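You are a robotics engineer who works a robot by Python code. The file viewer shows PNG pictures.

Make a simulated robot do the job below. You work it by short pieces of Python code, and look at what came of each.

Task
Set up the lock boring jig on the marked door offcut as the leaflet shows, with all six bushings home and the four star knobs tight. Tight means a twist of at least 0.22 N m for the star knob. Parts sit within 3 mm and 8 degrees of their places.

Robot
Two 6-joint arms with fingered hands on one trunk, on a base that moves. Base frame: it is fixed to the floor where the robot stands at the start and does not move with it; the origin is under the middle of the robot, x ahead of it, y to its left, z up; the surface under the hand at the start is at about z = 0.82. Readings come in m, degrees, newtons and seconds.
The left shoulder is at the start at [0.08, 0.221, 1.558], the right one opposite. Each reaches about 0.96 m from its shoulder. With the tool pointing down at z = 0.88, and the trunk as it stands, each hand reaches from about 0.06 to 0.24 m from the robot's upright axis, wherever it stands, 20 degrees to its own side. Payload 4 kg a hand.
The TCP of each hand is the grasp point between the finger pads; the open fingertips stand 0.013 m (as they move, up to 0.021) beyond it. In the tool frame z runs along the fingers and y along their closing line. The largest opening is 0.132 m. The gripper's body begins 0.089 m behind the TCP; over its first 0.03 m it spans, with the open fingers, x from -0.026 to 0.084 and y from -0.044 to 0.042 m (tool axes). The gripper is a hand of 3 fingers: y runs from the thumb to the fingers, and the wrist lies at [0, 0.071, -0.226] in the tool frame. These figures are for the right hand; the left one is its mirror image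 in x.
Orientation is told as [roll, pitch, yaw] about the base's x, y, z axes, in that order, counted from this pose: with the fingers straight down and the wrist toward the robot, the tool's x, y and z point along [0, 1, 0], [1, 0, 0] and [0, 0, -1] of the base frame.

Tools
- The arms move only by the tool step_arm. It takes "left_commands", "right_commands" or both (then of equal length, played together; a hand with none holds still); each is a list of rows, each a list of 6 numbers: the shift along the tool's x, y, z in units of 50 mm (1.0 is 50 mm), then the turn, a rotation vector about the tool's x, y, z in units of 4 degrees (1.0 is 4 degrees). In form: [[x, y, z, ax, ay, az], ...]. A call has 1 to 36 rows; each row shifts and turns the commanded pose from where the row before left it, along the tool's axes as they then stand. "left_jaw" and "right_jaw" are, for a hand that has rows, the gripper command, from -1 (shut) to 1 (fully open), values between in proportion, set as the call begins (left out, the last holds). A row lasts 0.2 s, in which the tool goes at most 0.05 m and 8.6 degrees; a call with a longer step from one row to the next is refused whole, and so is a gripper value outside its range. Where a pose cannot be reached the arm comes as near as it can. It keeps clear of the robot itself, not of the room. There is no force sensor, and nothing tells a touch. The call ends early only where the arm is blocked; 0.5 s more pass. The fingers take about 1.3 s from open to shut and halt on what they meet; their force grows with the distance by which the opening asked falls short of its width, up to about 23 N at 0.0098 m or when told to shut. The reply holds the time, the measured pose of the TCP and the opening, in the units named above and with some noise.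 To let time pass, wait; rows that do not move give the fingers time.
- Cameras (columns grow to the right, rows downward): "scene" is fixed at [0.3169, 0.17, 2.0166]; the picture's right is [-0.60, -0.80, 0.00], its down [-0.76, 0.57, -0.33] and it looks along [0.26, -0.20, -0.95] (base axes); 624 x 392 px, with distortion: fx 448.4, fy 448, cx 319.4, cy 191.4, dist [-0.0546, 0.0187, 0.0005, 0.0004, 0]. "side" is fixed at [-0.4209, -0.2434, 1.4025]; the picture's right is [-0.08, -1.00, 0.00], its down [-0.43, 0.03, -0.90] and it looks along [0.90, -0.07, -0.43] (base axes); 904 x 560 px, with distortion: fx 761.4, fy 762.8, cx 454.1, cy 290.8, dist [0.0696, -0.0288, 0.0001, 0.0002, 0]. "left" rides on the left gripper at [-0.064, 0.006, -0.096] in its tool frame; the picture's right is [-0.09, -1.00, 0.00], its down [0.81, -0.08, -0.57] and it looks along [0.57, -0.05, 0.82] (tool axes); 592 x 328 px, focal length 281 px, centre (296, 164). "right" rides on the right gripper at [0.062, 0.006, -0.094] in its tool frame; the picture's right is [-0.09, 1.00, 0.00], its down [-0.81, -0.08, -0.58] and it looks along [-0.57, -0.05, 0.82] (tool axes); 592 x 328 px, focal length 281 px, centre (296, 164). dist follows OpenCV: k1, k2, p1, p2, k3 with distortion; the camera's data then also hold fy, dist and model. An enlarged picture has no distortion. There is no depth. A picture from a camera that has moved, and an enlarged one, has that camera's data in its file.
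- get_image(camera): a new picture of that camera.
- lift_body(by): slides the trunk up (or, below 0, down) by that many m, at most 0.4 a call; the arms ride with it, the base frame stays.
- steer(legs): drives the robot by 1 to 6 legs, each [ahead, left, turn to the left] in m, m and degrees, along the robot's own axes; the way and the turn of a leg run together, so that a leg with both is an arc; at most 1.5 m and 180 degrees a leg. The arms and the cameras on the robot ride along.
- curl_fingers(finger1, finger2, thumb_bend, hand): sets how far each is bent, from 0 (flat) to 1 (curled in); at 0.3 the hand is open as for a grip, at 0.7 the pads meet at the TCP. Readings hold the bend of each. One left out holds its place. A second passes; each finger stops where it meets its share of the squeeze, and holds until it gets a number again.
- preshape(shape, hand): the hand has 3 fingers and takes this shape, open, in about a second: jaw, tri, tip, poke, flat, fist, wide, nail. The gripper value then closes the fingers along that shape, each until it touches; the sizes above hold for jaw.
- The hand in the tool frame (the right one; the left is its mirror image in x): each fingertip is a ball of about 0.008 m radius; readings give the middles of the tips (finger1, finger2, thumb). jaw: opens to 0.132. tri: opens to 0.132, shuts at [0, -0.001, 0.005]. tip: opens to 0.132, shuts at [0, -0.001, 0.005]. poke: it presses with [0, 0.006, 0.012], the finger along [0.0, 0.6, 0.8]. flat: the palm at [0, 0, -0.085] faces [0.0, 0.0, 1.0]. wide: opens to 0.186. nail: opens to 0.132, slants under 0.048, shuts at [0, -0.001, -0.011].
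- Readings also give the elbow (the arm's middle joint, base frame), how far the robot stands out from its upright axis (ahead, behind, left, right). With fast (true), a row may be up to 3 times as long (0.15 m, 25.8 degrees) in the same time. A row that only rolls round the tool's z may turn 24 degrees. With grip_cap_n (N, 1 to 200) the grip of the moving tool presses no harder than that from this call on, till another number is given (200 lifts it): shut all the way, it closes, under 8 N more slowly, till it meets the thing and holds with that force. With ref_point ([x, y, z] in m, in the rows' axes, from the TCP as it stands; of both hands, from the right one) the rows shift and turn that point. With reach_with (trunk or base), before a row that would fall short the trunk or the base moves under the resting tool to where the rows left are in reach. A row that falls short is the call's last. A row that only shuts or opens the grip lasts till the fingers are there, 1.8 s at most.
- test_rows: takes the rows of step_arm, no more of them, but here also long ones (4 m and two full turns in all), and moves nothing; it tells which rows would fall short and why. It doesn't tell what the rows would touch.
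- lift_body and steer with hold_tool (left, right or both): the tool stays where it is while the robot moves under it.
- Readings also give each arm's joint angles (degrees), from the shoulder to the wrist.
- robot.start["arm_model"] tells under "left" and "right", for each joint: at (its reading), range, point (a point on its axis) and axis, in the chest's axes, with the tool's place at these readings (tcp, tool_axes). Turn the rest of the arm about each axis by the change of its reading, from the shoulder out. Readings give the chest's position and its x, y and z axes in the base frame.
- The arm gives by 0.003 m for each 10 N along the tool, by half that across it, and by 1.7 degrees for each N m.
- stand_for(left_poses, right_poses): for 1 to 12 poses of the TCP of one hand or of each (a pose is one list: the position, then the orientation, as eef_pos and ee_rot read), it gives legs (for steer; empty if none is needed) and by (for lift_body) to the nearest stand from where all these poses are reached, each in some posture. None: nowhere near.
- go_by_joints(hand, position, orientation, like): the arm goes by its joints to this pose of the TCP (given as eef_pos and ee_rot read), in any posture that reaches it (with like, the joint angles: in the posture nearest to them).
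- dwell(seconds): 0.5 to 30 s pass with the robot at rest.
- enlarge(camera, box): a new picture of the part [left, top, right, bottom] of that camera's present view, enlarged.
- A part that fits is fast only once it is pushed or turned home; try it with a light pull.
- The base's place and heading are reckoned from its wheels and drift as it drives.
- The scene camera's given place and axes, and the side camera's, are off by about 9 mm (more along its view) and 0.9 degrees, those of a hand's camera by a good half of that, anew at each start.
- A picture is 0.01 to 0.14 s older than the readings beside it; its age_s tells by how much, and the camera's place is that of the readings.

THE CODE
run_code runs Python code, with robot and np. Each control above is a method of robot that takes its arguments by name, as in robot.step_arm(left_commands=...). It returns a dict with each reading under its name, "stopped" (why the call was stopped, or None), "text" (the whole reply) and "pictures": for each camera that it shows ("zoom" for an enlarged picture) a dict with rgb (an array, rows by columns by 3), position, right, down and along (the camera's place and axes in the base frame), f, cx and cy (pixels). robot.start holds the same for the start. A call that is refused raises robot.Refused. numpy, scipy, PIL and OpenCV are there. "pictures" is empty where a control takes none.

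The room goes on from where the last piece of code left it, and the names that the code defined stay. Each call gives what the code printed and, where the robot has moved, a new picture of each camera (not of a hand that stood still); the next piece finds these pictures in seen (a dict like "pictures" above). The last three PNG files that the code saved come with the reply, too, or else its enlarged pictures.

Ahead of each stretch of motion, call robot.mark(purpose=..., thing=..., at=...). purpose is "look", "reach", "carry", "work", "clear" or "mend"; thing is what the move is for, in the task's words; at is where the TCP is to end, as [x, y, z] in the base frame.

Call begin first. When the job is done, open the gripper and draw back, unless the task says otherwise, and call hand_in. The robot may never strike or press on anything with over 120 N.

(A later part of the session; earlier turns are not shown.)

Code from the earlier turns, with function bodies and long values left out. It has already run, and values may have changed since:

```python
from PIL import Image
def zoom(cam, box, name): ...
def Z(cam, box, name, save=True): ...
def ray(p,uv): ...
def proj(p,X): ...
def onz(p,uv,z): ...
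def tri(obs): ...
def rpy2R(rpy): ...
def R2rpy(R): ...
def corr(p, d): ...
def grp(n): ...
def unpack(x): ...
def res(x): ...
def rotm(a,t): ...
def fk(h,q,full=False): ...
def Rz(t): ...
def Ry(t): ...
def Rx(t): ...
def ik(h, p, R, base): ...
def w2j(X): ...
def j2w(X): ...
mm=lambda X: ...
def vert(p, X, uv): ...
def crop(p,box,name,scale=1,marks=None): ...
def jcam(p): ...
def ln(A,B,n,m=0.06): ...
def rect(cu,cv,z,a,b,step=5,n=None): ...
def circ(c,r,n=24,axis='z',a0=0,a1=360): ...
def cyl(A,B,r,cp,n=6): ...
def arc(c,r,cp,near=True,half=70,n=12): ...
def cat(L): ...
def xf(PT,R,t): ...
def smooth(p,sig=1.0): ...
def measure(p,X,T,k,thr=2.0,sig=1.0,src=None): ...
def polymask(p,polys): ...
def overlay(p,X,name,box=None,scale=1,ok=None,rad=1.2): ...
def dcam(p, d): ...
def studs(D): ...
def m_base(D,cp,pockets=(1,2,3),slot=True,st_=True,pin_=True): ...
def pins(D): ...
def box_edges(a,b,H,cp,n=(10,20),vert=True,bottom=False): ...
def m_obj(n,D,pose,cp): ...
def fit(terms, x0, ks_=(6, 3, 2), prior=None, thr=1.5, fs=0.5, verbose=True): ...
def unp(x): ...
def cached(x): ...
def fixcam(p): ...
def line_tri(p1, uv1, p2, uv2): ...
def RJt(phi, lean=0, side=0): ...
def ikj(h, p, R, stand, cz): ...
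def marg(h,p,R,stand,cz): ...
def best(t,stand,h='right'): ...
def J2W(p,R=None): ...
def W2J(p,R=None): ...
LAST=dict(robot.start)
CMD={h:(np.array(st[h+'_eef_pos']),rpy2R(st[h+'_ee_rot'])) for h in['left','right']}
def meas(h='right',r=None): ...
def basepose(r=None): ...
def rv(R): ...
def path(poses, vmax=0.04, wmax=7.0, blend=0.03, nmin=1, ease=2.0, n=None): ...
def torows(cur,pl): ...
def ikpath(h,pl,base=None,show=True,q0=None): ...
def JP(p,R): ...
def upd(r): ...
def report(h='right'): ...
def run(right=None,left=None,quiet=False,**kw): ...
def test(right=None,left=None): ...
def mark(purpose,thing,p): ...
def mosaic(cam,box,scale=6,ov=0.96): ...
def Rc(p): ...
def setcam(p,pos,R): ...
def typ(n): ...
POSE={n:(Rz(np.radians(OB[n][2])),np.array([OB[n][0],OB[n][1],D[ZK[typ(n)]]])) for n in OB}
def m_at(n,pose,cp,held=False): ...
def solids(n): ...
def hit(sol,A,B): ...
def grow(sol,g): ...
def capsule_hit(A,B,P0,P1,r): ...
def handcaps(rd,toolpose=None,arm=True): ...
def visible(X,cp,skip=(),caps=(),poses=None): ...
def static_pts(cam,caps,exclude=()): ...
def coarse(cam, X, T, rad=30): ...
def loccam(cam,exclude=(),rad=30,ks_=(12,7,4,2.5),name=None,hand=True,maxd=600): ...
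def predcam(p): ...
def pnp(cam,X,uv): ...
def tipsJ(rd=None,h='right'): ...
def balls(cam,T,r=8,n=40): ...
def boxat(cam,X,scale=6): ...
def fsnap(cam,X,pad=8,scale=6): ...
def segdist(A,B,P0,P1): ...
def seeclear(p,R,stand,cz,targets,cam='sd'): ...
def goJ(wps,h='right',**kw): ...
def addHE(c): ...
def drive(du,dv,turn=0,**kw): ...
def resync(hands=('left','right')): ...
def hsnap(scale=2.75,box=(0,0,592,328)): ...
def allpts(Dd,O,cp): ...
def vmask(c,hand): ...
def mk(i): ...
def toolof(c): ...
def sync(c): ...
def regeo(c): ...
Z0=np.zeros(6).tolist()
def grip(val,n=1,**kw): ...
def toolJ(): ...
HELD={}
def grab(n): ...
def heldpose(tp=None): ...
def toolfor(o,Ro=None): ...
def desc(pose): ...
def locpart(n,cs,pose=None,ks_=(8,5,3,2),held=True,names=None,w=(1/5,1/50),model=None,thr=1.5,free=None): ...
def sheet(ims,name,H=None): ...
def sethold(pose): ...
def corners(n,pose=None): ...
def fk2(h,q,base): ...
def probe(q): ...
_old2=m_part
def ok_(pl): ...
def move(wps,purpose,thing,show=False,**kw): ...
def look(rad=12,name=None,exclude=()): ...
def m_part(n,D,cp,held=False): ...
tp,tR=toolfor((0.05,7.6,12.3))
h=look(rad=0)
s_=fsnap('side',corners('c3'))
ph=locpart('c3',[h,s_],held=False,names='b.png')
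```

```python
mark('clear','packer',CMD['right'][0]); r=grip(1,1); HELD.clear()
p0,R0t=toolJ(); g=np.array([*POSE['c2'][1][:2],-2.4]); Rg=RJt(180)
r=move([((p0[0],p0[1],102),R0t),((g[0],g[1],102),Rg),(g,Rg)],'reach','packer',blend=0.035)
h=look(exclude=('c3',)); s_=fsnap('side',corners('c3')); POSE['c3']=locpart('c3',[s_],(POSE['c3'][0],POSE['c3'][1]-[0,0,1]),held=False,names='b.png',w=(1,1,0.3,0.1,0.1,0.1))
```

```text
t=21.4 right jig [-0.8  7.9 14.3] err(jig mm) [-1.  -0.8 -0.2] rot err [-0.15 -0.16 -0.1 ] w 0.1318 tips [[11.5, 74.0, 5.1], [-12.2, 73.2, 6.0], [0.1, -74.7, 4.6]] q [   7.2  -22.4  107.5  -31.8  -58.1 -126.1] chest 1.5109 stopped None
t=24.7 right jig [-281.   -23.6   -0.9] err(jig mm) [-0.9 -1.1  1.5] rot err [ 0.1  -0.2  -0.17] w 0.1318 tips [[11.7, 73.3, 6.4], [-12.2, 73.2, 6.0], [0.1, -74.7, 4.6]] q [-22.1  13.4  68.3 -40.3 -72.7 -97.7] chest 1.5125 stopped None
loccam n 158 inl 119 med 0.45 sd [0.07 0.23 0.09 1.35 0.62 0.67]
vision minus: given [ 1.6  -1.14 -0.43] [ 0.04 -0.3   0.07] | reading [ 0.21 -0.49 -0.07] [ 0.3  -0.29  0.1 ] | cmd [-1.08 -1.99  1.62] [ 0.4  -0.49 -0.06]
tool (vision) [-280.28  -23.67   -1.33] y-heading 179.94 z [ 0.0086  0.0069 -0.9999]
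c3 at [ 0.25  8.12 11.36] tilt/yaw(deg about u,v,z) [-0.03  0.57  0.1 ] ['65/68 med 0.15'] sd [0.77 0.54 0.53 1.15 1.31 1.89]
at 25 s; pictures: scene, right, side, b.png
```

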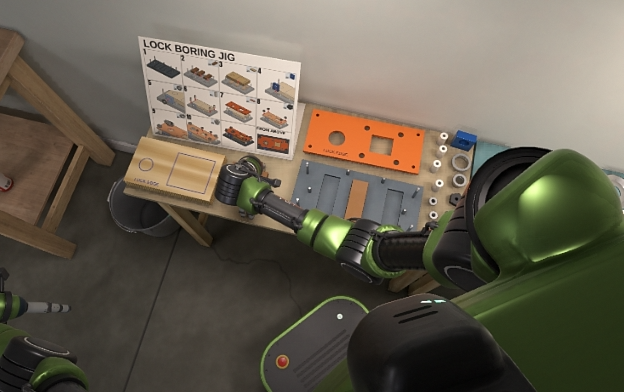

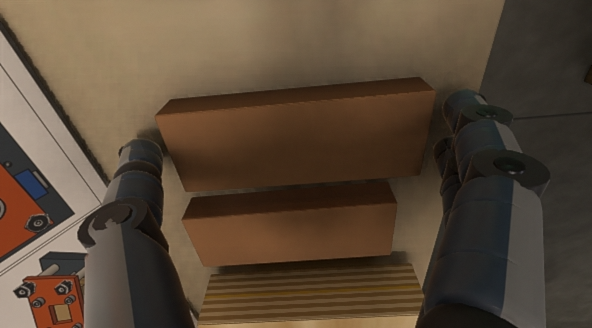

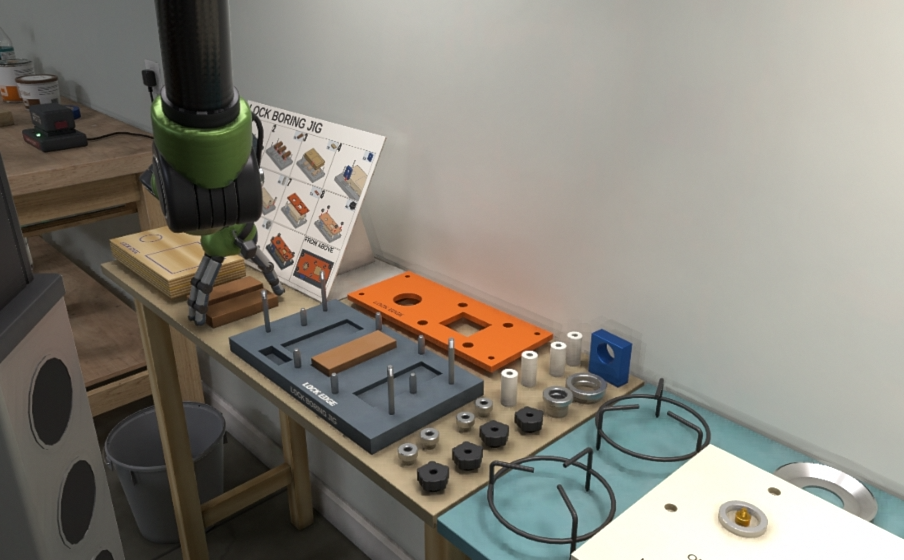

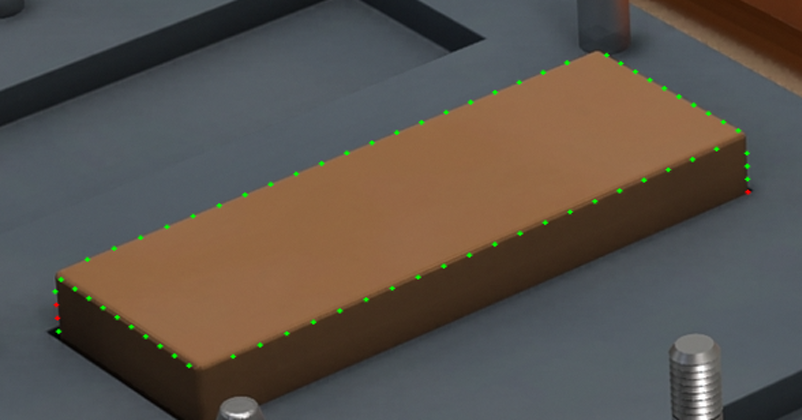

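```python
POSE['c3']=(Rz(np.radians(0.1)),np.array([0.1,8.1,11.4]))
def close_at(p,R,thing,cap=15,val=-1):
    pl=[JP(p,R)]; rows=torows(CMD['right'],pl)+[Z0]; mark('reach',thing,pl[-1][0])
    r=robot.step_arm(right_commands=rows,right_jaw=val,grip_cap_n=cap); upd(r); CMD['right']=pl[-1]; report(); return r
r=close_at(g,toolJ()[1],'packer')
assert 0.116<r['right_width']<0.122
grab('c2'); p0,R0t=toolJ(); tp,tR=toolfor((-79.9,7.41,18.3+5))
r=move([((p0[0],p0[1],110),R0t),((tp[0],tp[1],110),tR),(tp,tR)],'carry','packer',vmax=0.035,blend=0.03)
h=look(); s_=fsnap('side',corners('c2')); ph=locpart('c2',[h]); ph=locpart('c2',[h,s_],ph,names='b.png'); sethold(ph)
```

```text
t=25.7 right jig [-279.1  -23.6   -2.3] err(jig mm) [ 1.  -1.1  0.1] rot err [-0.2   0.39 -0.1 ] w 0.1182 tips [[11.6, 66.3, 6.0], [-11.5, 66.4, 5.1], [0.4, -69.1, 3.9]] q [-21.9  13.4  67.9 -40.3 -72.3 -97.6] chest 1.5125 stopped None
t=29.0 right jig [-80.9   7.8  24.8] err(jig mm) [-1.   0.4 -0.8] rot err [-0.29  0.39 -0.06] w 0.0538 tips [[11.5, 36.7, 5.0], [-11.2, 38.6, 4.7], [-0.5, -32.2, 4.0]] q [  -4.2  -13.7  102.4  -35.   -67.3 -117.4] chest 1.5111 stopped None
loccam n 205 inl 190 med 0.2 sd [0.05 0.07 0.03 0.28 0.31 0.22]
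vision minus: given [ 1.15  0.54 -0.97] [-0.08  0.04  0.16] | reading [ 1.19  0.29 -1.9 ] [0.14 0.06 0.19] | cmd [ 0.98  1.16 -3.11] [-0.15  0.45  0.14]
tool (vision) [-79.79   8.11  22.95] y-heading -179.97 z [ 0.0008  0.0042 -1.    ]
c2 at [-80.78   6.02  19.93] tilt/yaw(deg about u,v,z) [ 1.02  1.33 -0.29] ['24/70 med 0.27'] sd [ 0.57  0.55  1.52 49.75  4.43 17.99]
c2 at [-80.82   5.79  20.03] tilt/yaw(deg about u,v,z) [ 1.74  0.94 -0.55] ['21/69 med 0.20', '18/73 med 0.67'] sd [0.07 0.06 0.1  2.46 4.   1.41]
in hand [-1.04  2.33  2.9 ] [-178.5   -0.9   -1.5]
at 31 s; pictures: scene, right, side, b.png
```

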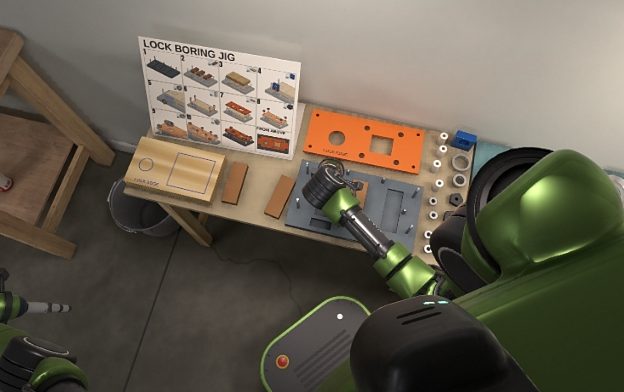

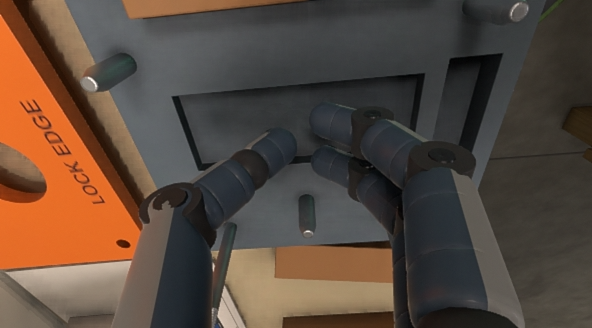

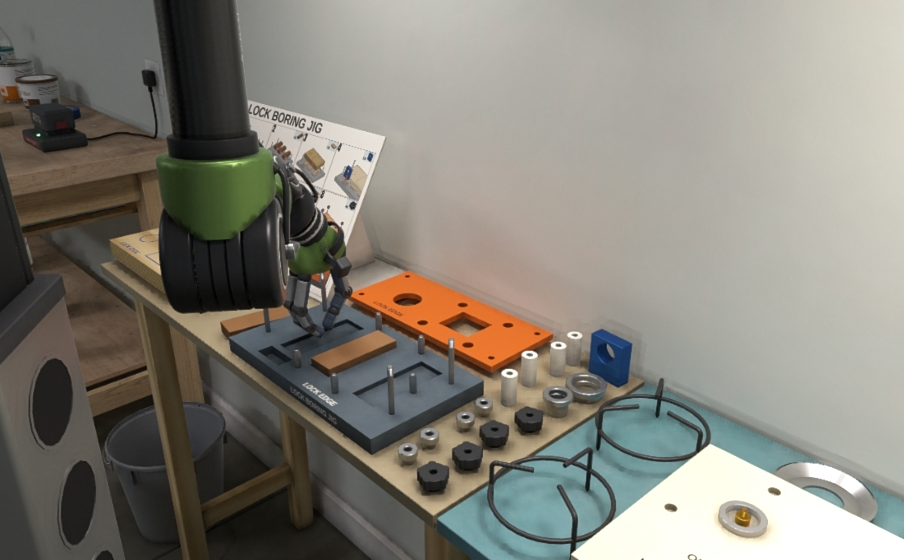

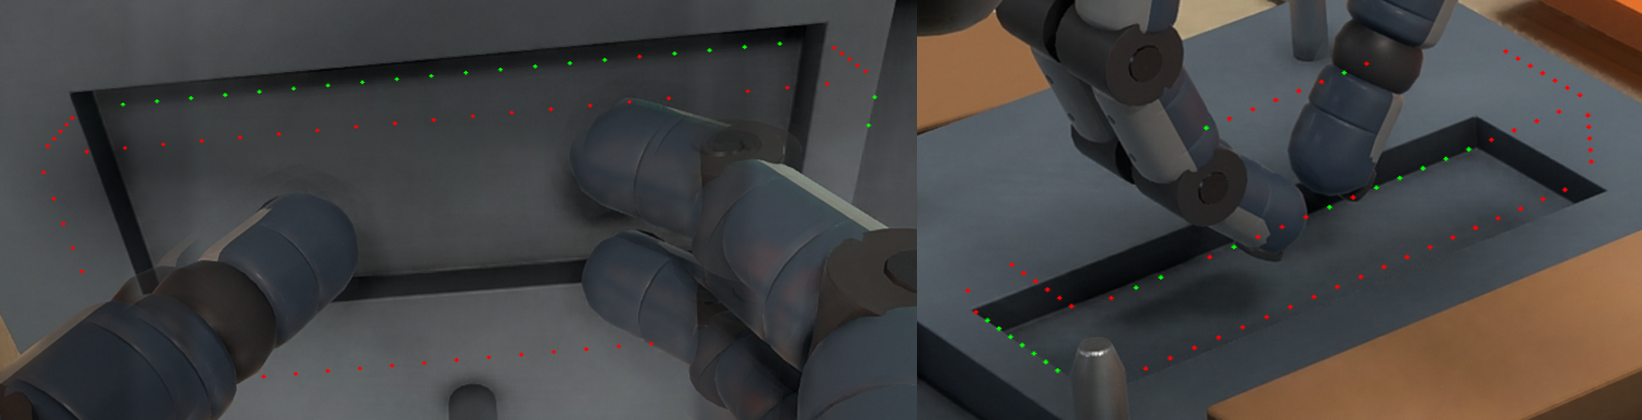

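```python
HELD.clear()
sc_=fsnap('scene',np.array([(-400,-110,0),(-150,-110,0),(-150,90,0),(-400,90,0)]),pad=0); Image.fromarray(sc_['rgb']).save('a.png')
sd_=fsnap('side',np.array([(-240,-110,-20),(-170,-110,0),(-170,60,0),(-240,60,0)]),pad=0); Image.fromarray(sd_['rgb']).save('b.png')
hh=hsnap(); hh=setcam(hh,h['position'],Rc(h)); Image.fromarray(hh['rgb']).save('c.png')
r=robot.test_rows(right_commands=[Z0]); print(r['text'])
```

```text
every row is in reach
right fingertips at the last pose, as now bent (base frame): [[0.597, -0.106, 0.861], [0.616, -0.092, 0.86], [0.621, -0.117, 0.862]]
at 31 s; pictures: scene, side, a.png, b.png, c.png
```

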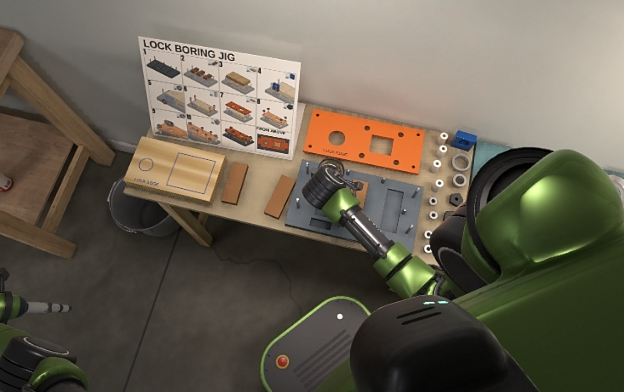

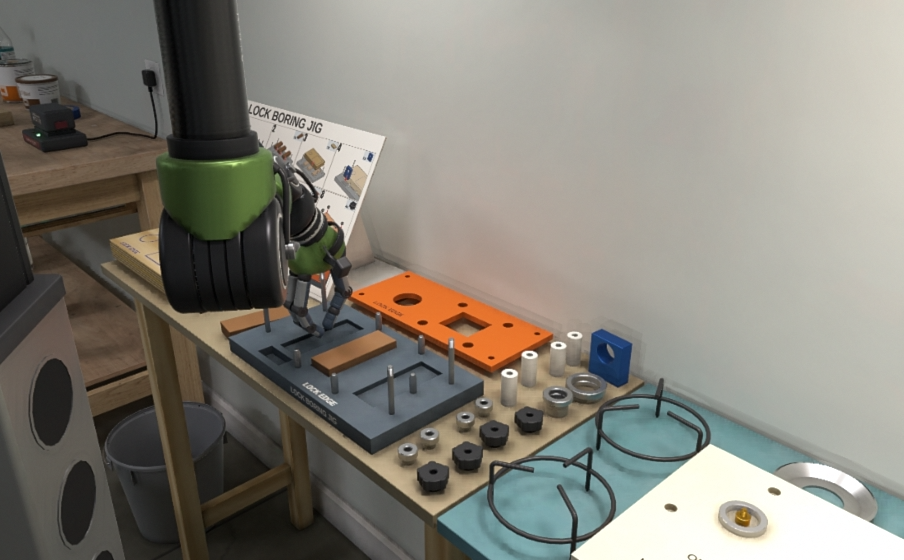

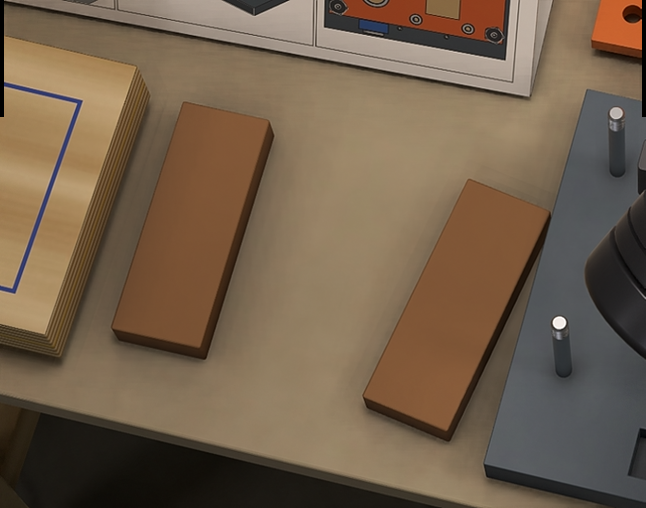

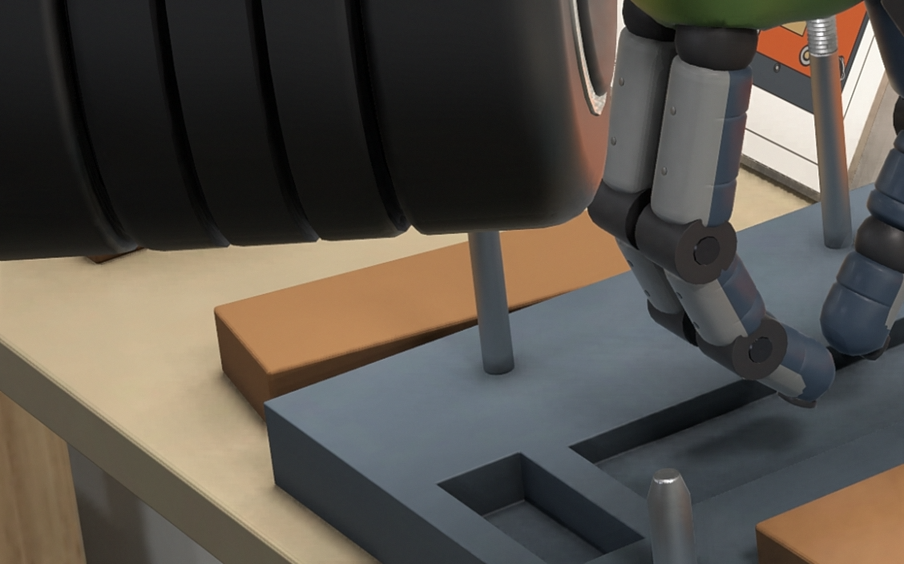

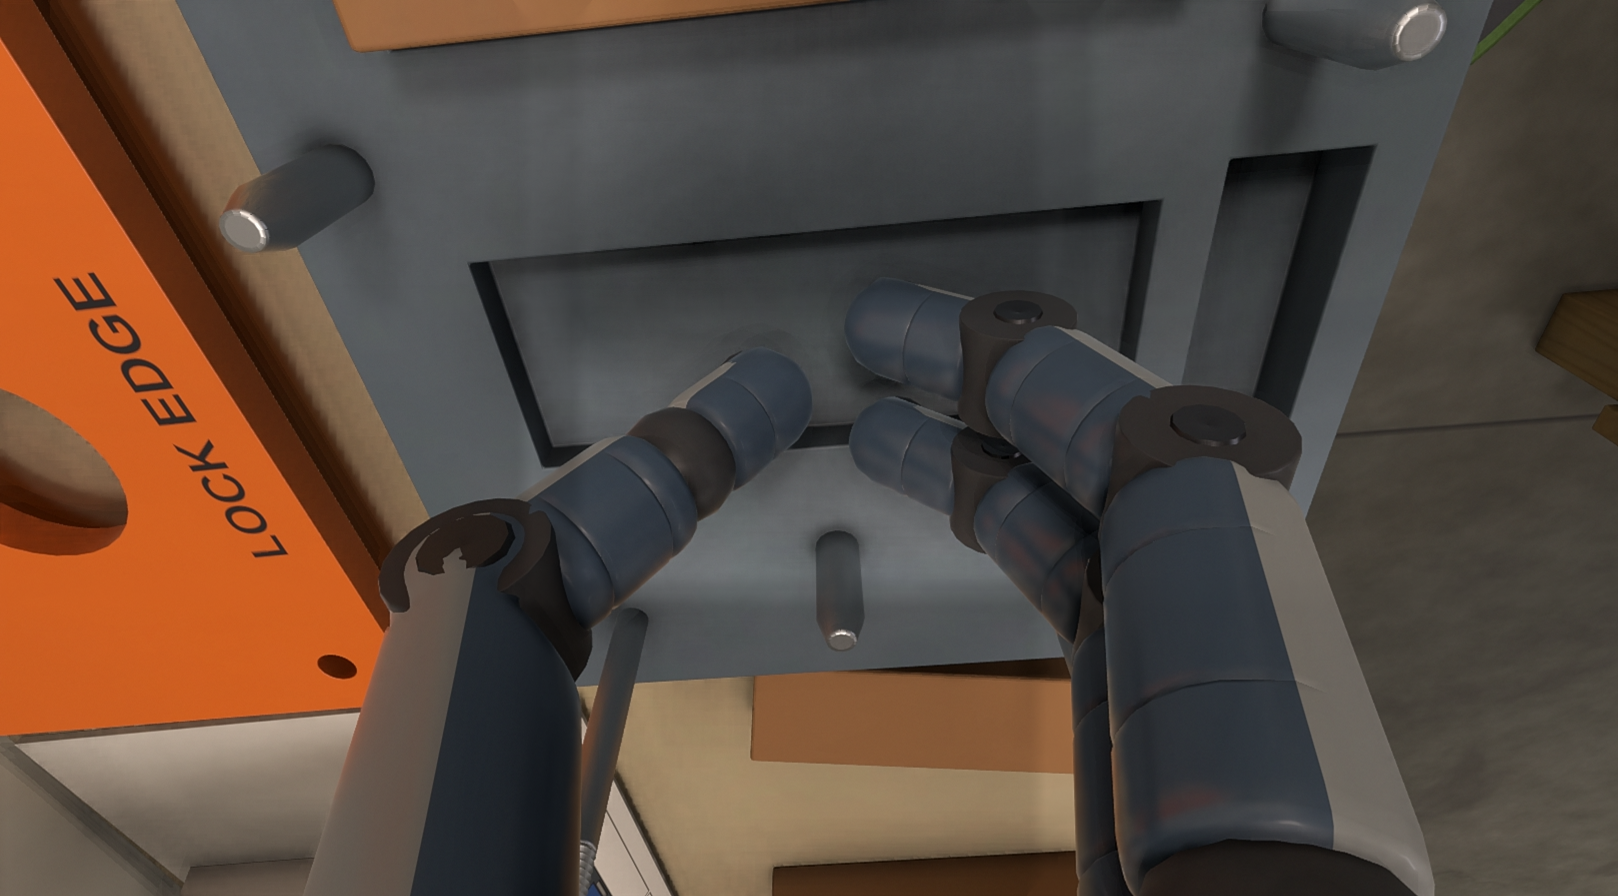

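```python
cn=onz(sc_,[(469,179),(551,212),(449,430),(364,398)],-4.64); print(cn)
o=cn.mean(0); d=(cn[0]-cn[3])+(cn[1]-cn[2]); yaw=np.arctan2(-d[0],d[1])
LAST['right_fingertips']=[[0.012,0.012,0.005],[-0.012,0.012,0.005],[0,-0.012,0.004]]; hh['rd']=dict(LAST)
FLAT=(0.2,0.2,10,10,10,0.02)
POSE['c2']=locpart('c2',[sc_,sd_,hh],(Rz(yaw),o),held=False,names='b.png',w=FLAT)
locpart('c1',[sc_,hh],held=False,w=FLAT);
```

```text
[[-219.1934   39.6495   -4.64  ]
 [-176.5093   32.5868   -4.64  ]
 [-195.5088  -84.1794   -4.64  ]
 [-238.2334  -78.5832   -4.64  ]]
c2 at [-208.13  -22.37   -4.85] tilt/yaw(deg about u,v,z) [-0.   -0.   -9.42] ['68/68 med 0.12', '0', '24/29 med 0.16'] sd [0.05 0.05 0.06 0.1  0.1  1.18]
c1 at [-342.54  -13.7    -4.63] tilt/yaw(deg about u,v,z) [-0.    0.    0.65] ['70/70 med 0.23', '2/45 med 0.18'] sd [0.06 0.06 0.1  0.1  0.1  1.49]
at 31 s; pictures: b.png
```

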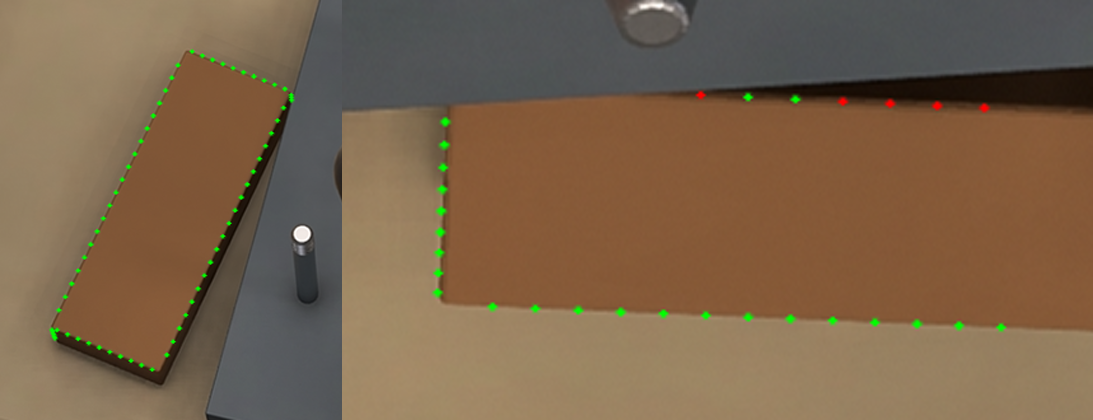

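```python
p0,R0t=toolJ(); g=np.array([*POSE['c2'][1][:2],-4.3]); Rg=RJt(180-9.42)
r=move([((p0[0],p0[1],102),R0t),((g[0],g[1],102),Rg),(g,Rg)],'mend','packer',blend=0.03,vmax=0.035,right_jaw=1)
h=look(name='a.png')
```

```text
t=33.5 right jig [-208.9  -20.8   -2.7] err(jig mm) [-0.8  1.6  1.6] rot err [ 0.21  0.07 -0.34] w 0.1311 tips [[12.3, 73.6, 5.4], [-11.9, 73.6, 4.9], [0.3, -74.8, 4.8]] q [-19.    4.1  79.8 -40.2 -78.4 -93.9] chest 1.5117 stopped None
loccam n 155 inl 111 med 0.53 sd [0.02 0.06 0.08 0.51 0.28 0.32]
vision minus: given [ 0.41 -0.4  -0.05] [ 0.02 -0.1   0.09] | reading [ 0.7   0.31 -1.56] [-0.01 -0.04 -0.03] | cmd [-0.03  1.12 -0.13] [ 0.2   0.03 -0.37]
tool (vision) [-208.11  -20.43   -4.34] y-heading 170.21 z [-0.0005  0.0036 -1.    ]
at 33 s; pictures: scene, right, side, a.png
```

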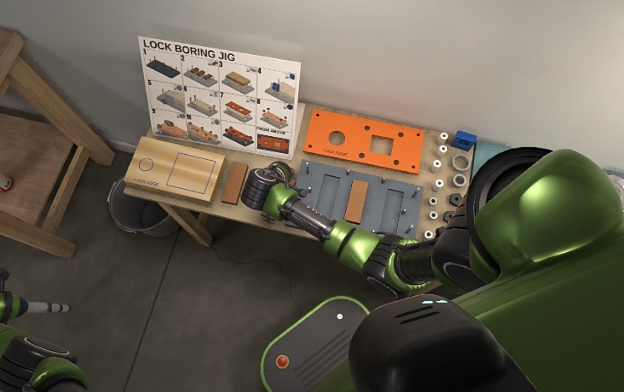

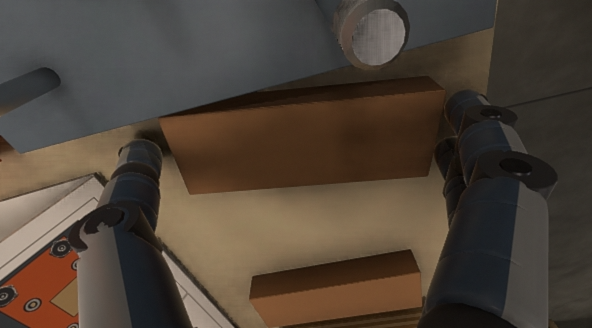

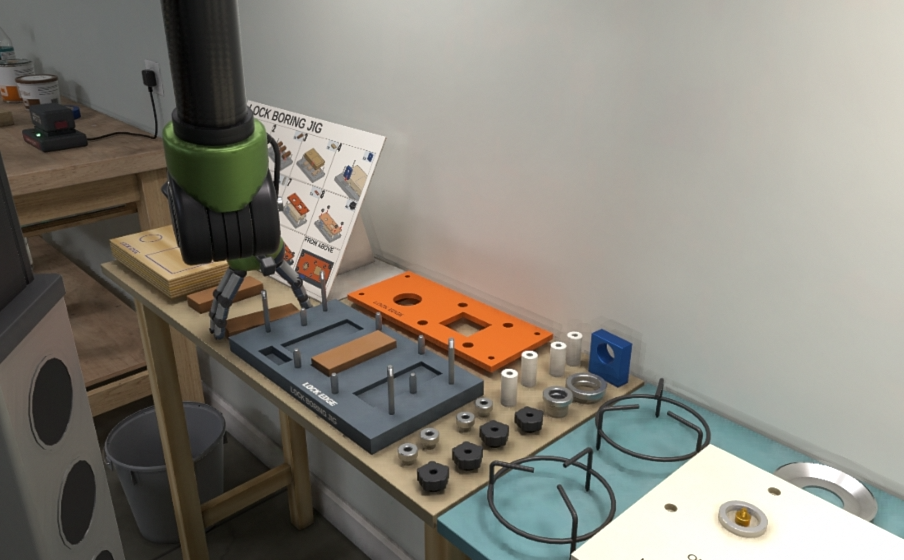

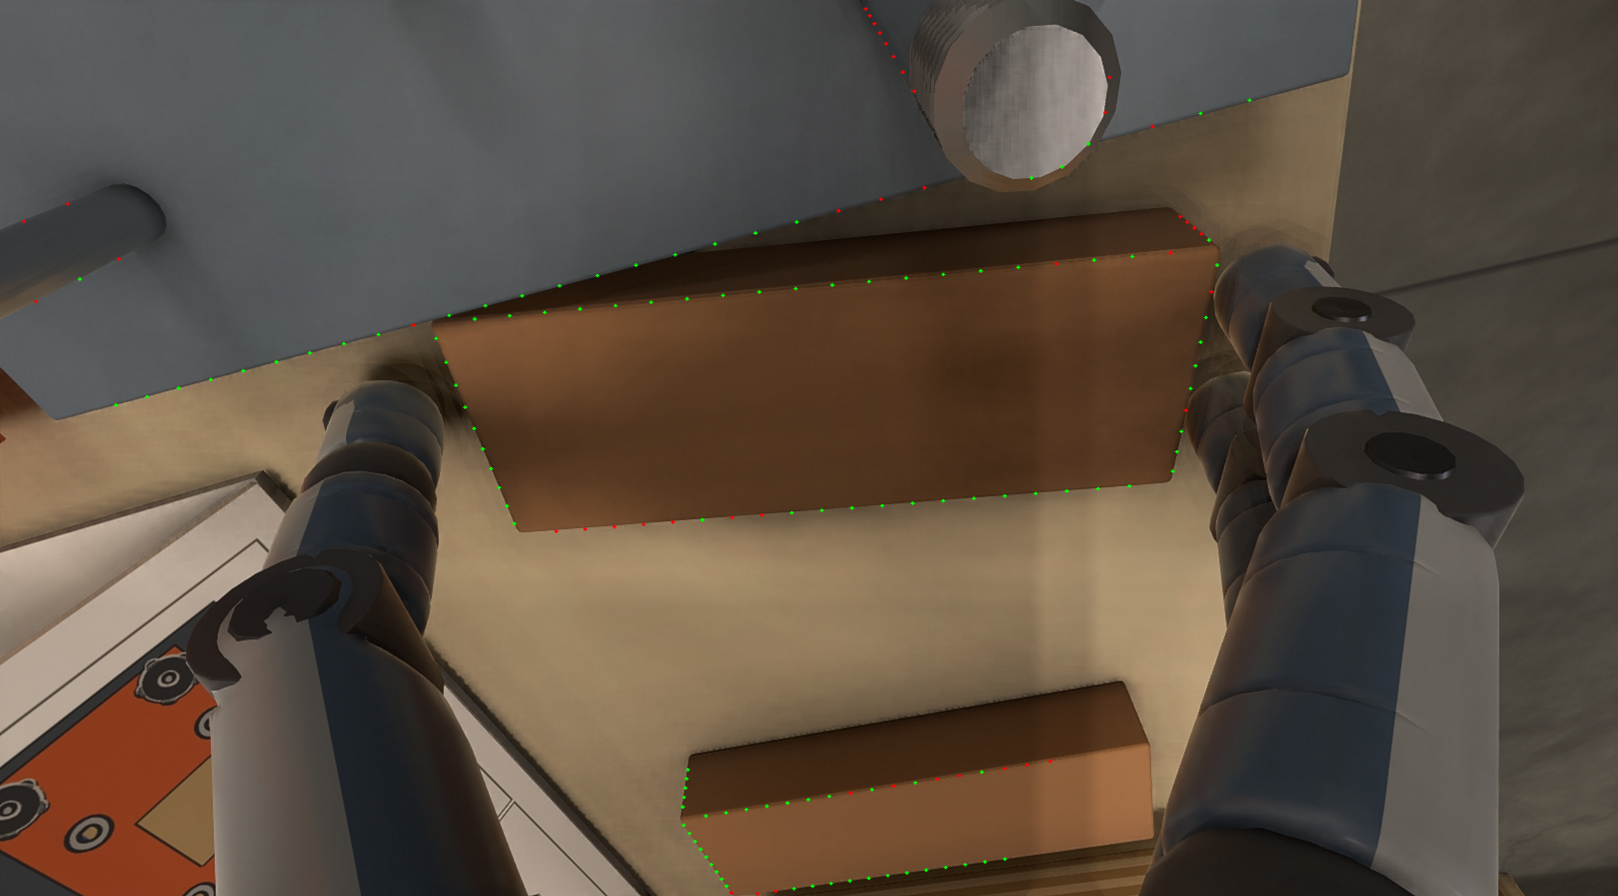

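```python
def sep(): 
    t=np.array(LAST['right_fingertips'])*1000; return (t[0,1]+t[1,1])/2-t[2,1]
mark('mend','packer',CMD['right'][0]); r=grip(-1,1,grip_cap_n=15); print(sep(),r['right_bend'])
```

```text
t=34.7 right jig [-209.2  -20.9   -3.8] err(jig mm) [-1.1 -0.4  0.5] rot err [0.03 0.13 0.03] w 0.1178 tips [[12.1, 65.8, 5.9], [-12.1, 66.2, 5.8], [0.2, -66.3, 4.8]] q [-19.    4.2  79.6 -40.3 -78.4 -93.8] chest 1.5117 stopped None
132.3 [0.35, 0.35, 0.34]
at 35 s; pictures: scene, right, side
```

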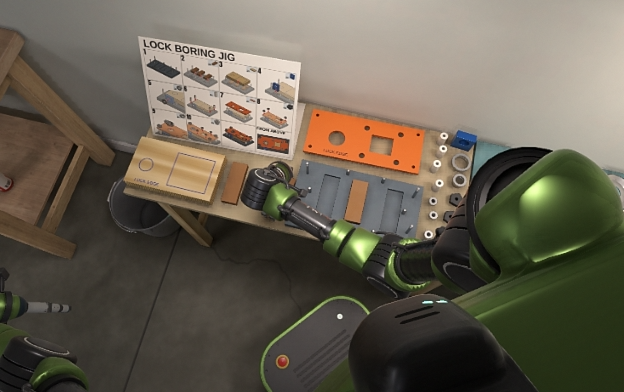

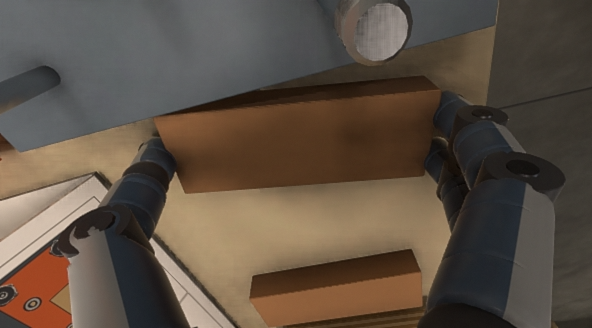

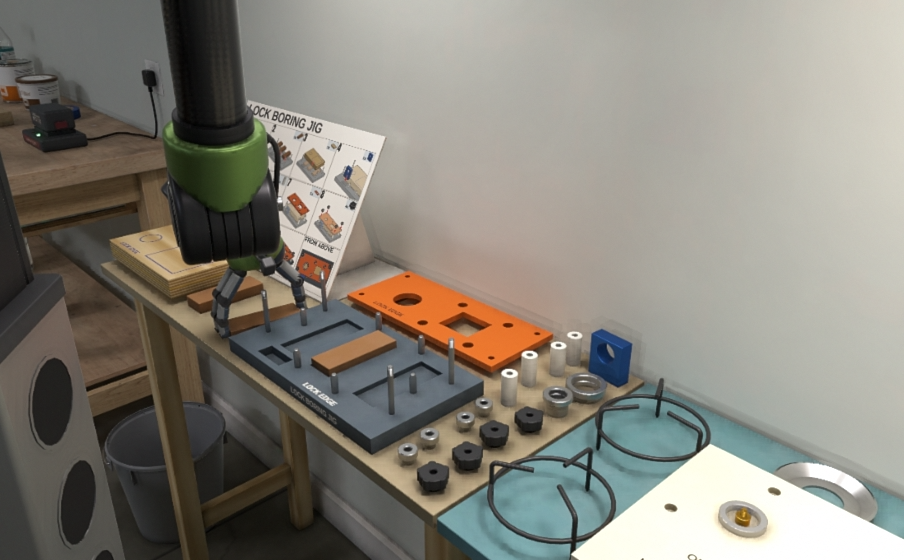

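```python
POSE['c2']=(POSE['c2'][0],POSE['c2'][1]+[0.3,1.7,0]); grab('c2'); p0,R0t=toolJ(); tp,tR=toolfor((-79.9,7.41,18.3+4.5))
r=move([((p0[0]-6,p0[1],106),R0t),((tp[0],tp[1],106),tR),(tp,tR)],'carry','packer',vmax=0.028,blend=0.025,ease=2.5)
h=look(); s_=fsnap('side',corners('c2')); ph=locpart('c2',[h]); ph=locpart('c2',[h,s_],ph,names='b.png'); sethold(ph)
```

```text
t=38.0 right jig [-81.3   7.2  24.2] err(jig mm) [-1.1 -0.4  0.9] rot err [-0.4  -0.06  0.21] w 0.1175 tips [[12.1, 65.8, 5.9], [-12.1, 66.2, 5.8], [0.2, -66.3, 4.8]] q [  -4.2  -13.7  102.5  -34.7  -67.6 -117.4] chest 1.5117 stopped None
loccam n 190 inl 172 med 0.17 sd [0.05 0.07 0.03 0.29 0.3  0.22]
vision minus: given [ 1.99 -0.58 -1.61] [-0.07  0.04  0.22] | reading [ 1.04 -0.42 -0.65] [ 0.18 -0.01  0.12] | cmd [-0.14  0.22  0.31] [-0.22 -0.07  0.32]
tool (vision) [-80.25   7.01  23.52] y-heading 179.95 z [ 0.0001 -0.0004 -1.    ]
c2 at [-78.79   6.98  23.17] tilt/yaw(deg about u,v,z) [-0.46  0.29  0.11] ['69/80 med 0.19'] sd [0.03 0.08 0.06 2.51 1.29 1.32]
c2 at [-78.69   6.63  23.39] tilt/yaw(deg about u,v,z) [-0.29  0.25  0.04] ['69/80 med 0.10', '65/65 med 0.36'] sd [0.03 0.08 0.04 1.37 0.99 0.82]
in hand [1.57 0.38 0.13] [179.7  -0.1   0.4]
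at 38 s; pictures: scene, right, side, b.png
```

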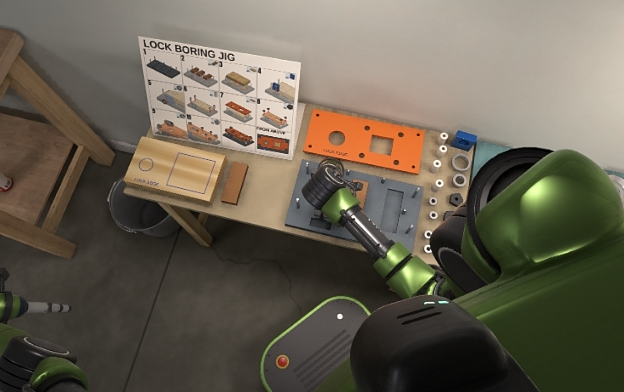

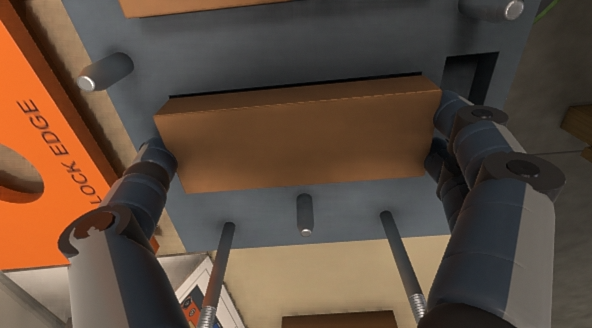

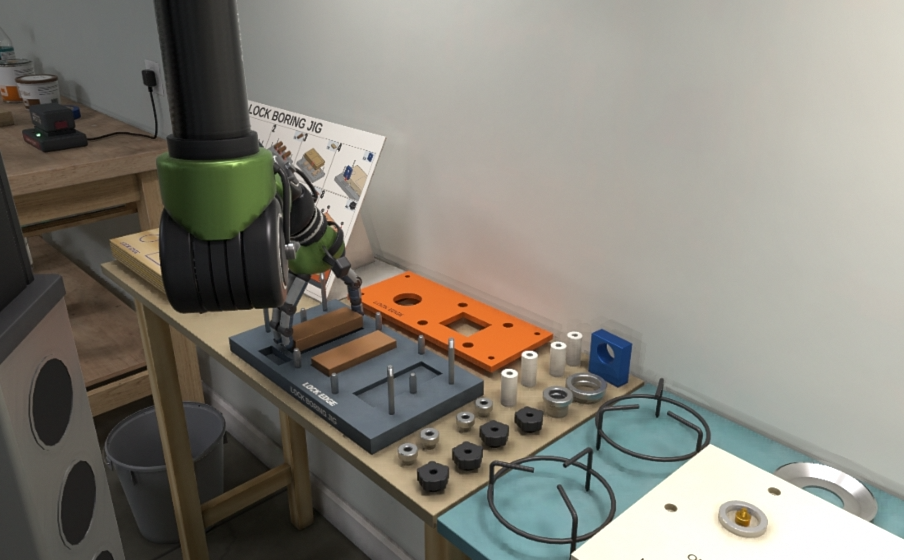

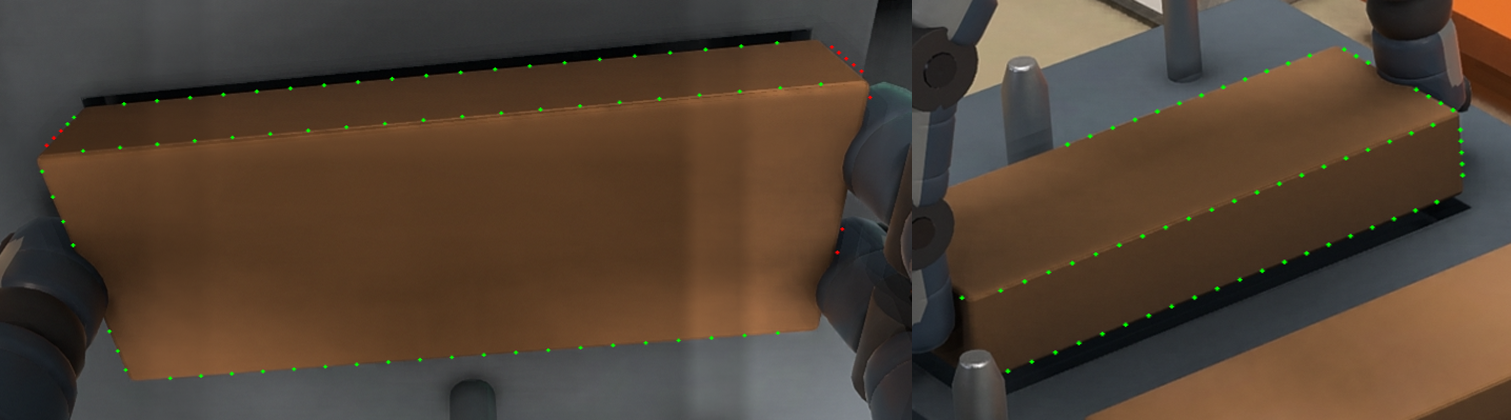

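```python
def steps(wps,purpose,thing,**kw):
    pl=[JP(p,R) for p,R in wps]; ok_(pl); mark(purpose,thing,pl[-1][0]); r=run(pl,**kw)
    if 'out of reach' in r['text']: print(r['text'])
    if HELD: POSE[HELD['n']]=heldpose()
    return r
r=steps([toolfor((-79.9,7.2,z)) for z in(22,20.3,18.3,16.2,14.2)],'carry','packer')
h=look(rad=0); s_=fsnap('side',corners('c2')); ph=locpart('c2',[h,s_],held=False,names='b.png'); sethold(ph)
```

```text
t=39.5 right jig [-82.7   7.7  17.1] err(jig mm) [-1.2  0.2  2.7] rot err [ 0.03  0.25 -0.27] w 0.1175 tips [[12.1, 65.8, 5.9], [-12.1, 66.8, 4.8], [0.2, -66.3, 4.8]] q [  -4.5  -13.4  100.9  -35.5  -66.5 -116. ] chest 1.512 stopped None
loccam n 179 inl 163 med 0.2 sd [0.05 0.07 0.03 0.28 0.3  0.26]
vision minus: given [ 2.89  0.02 -1.28] [0.01 0.01 0.14] | reading [ 1.66 -0.26 -1.09] [0.09 0.11 0.14] | cmd [ 0.89 -0.5   1.34] [ 0.12  0.36 -0.13]
tool (vision) [-81.25   7.47  16.11] y-heading 179.78 z [-0.0019  0.0068 -1.    ]
c2 at [-79.32   7.05  16.54] tilt/yaw(deg about u,v,z) [0.   7.64 0.05] ['54/60 med 0.21', '46/48 med 0.16'] sd [0.03 0.06 0.04 1.1  1.13 0.7 ]
in hand [ 1.94  0.41 -0.44] [179.2  -0.4  11.8]
at 40 s; pictures: scene, right, side, b.png
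```

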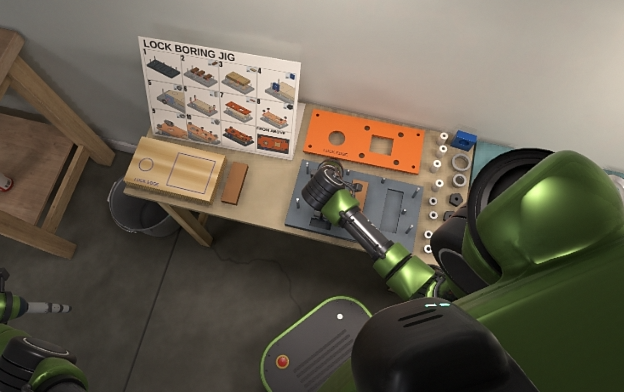

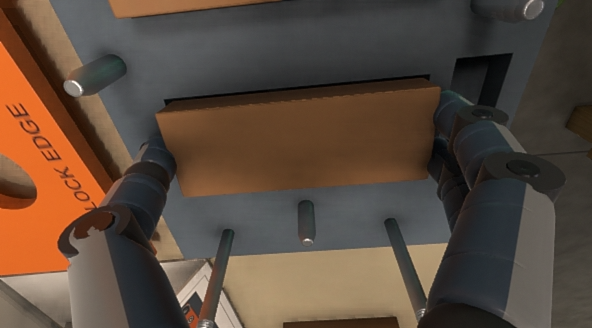

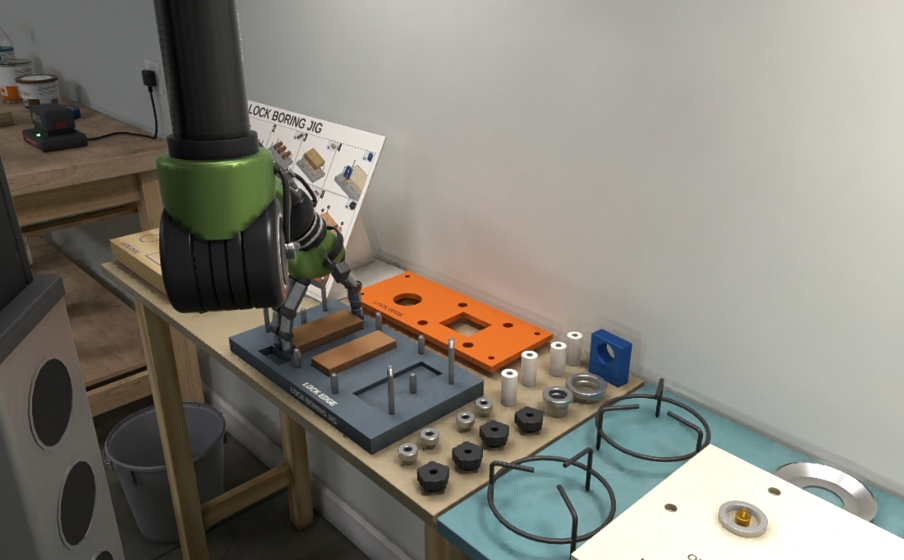

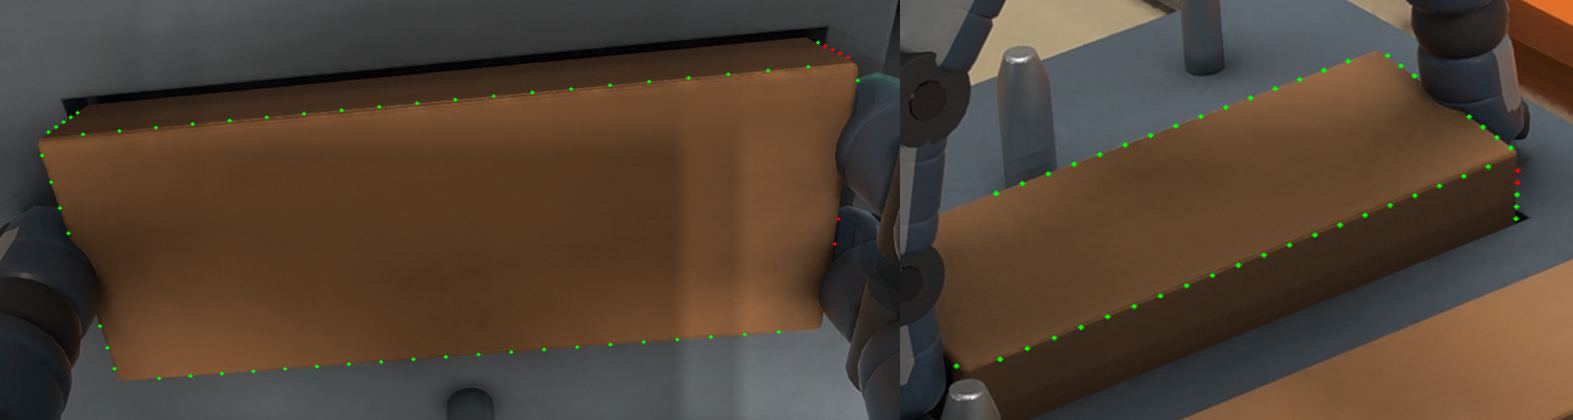

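```python
p0,R0t=toolJ()
r=steps([(p0+[0,0,2.4],R0t),(p0+[1.0,0.2,2.4],R0t),(p0+[1.7,0.3,2.2],R0t)],'mend','packer')
h=look(rad=0); s_=fsnap('side',corners('c2')); ph=locpart('c2',[h,s_],held=False,names='b.png'); sethold(ph)
```

```text
t=40.3 right jig [-82.7   7.7  17.6] err(jig mm) [-3.1 -0.  -0.7] rot err [-0.09 -0.11 -0.04] w 0.1175 tips [[12.1, 65.8, 5.9], [-11.9, 65.5, 5.9], [0.2, -66.3, 4.8]] q [  -4.5  -13.4  101.1  -35.5  -66.5 -116.1] chest 1.512 stopped None
loccam n 179 inl 165 med 0.2 sd [0.05 0.07 0.03 0.29 0.3  0.27]
vision minus: given [ 2.78  0.03 -1.21] [0.01 0.   0.13] | reading [ 1.54 -0.36 -1.02] [0.09 0.07 0.09] | cmd [-1.82 -0.28 -1.63] [ 0.   -0.04  0.04]
tool (vision) [-81.31   7.44  16.64] y-heading 179.82 z [-0.0013  0.0068 -1.    ]
c2 at [-79.46   7.08  17.01] tilt/yaw(deg about u,v,z) [-0.04  6.63  0.12] ['52/60 med 0.19', '47/48 med 0.13'] sd [0.03 0.06 0.04 1.02 1.09 0.75]
in hand [ 1.84  0.35 -0.38] [179.3  -0.4  10.3]
at 40 s; pictures: scene, side, b.png
```

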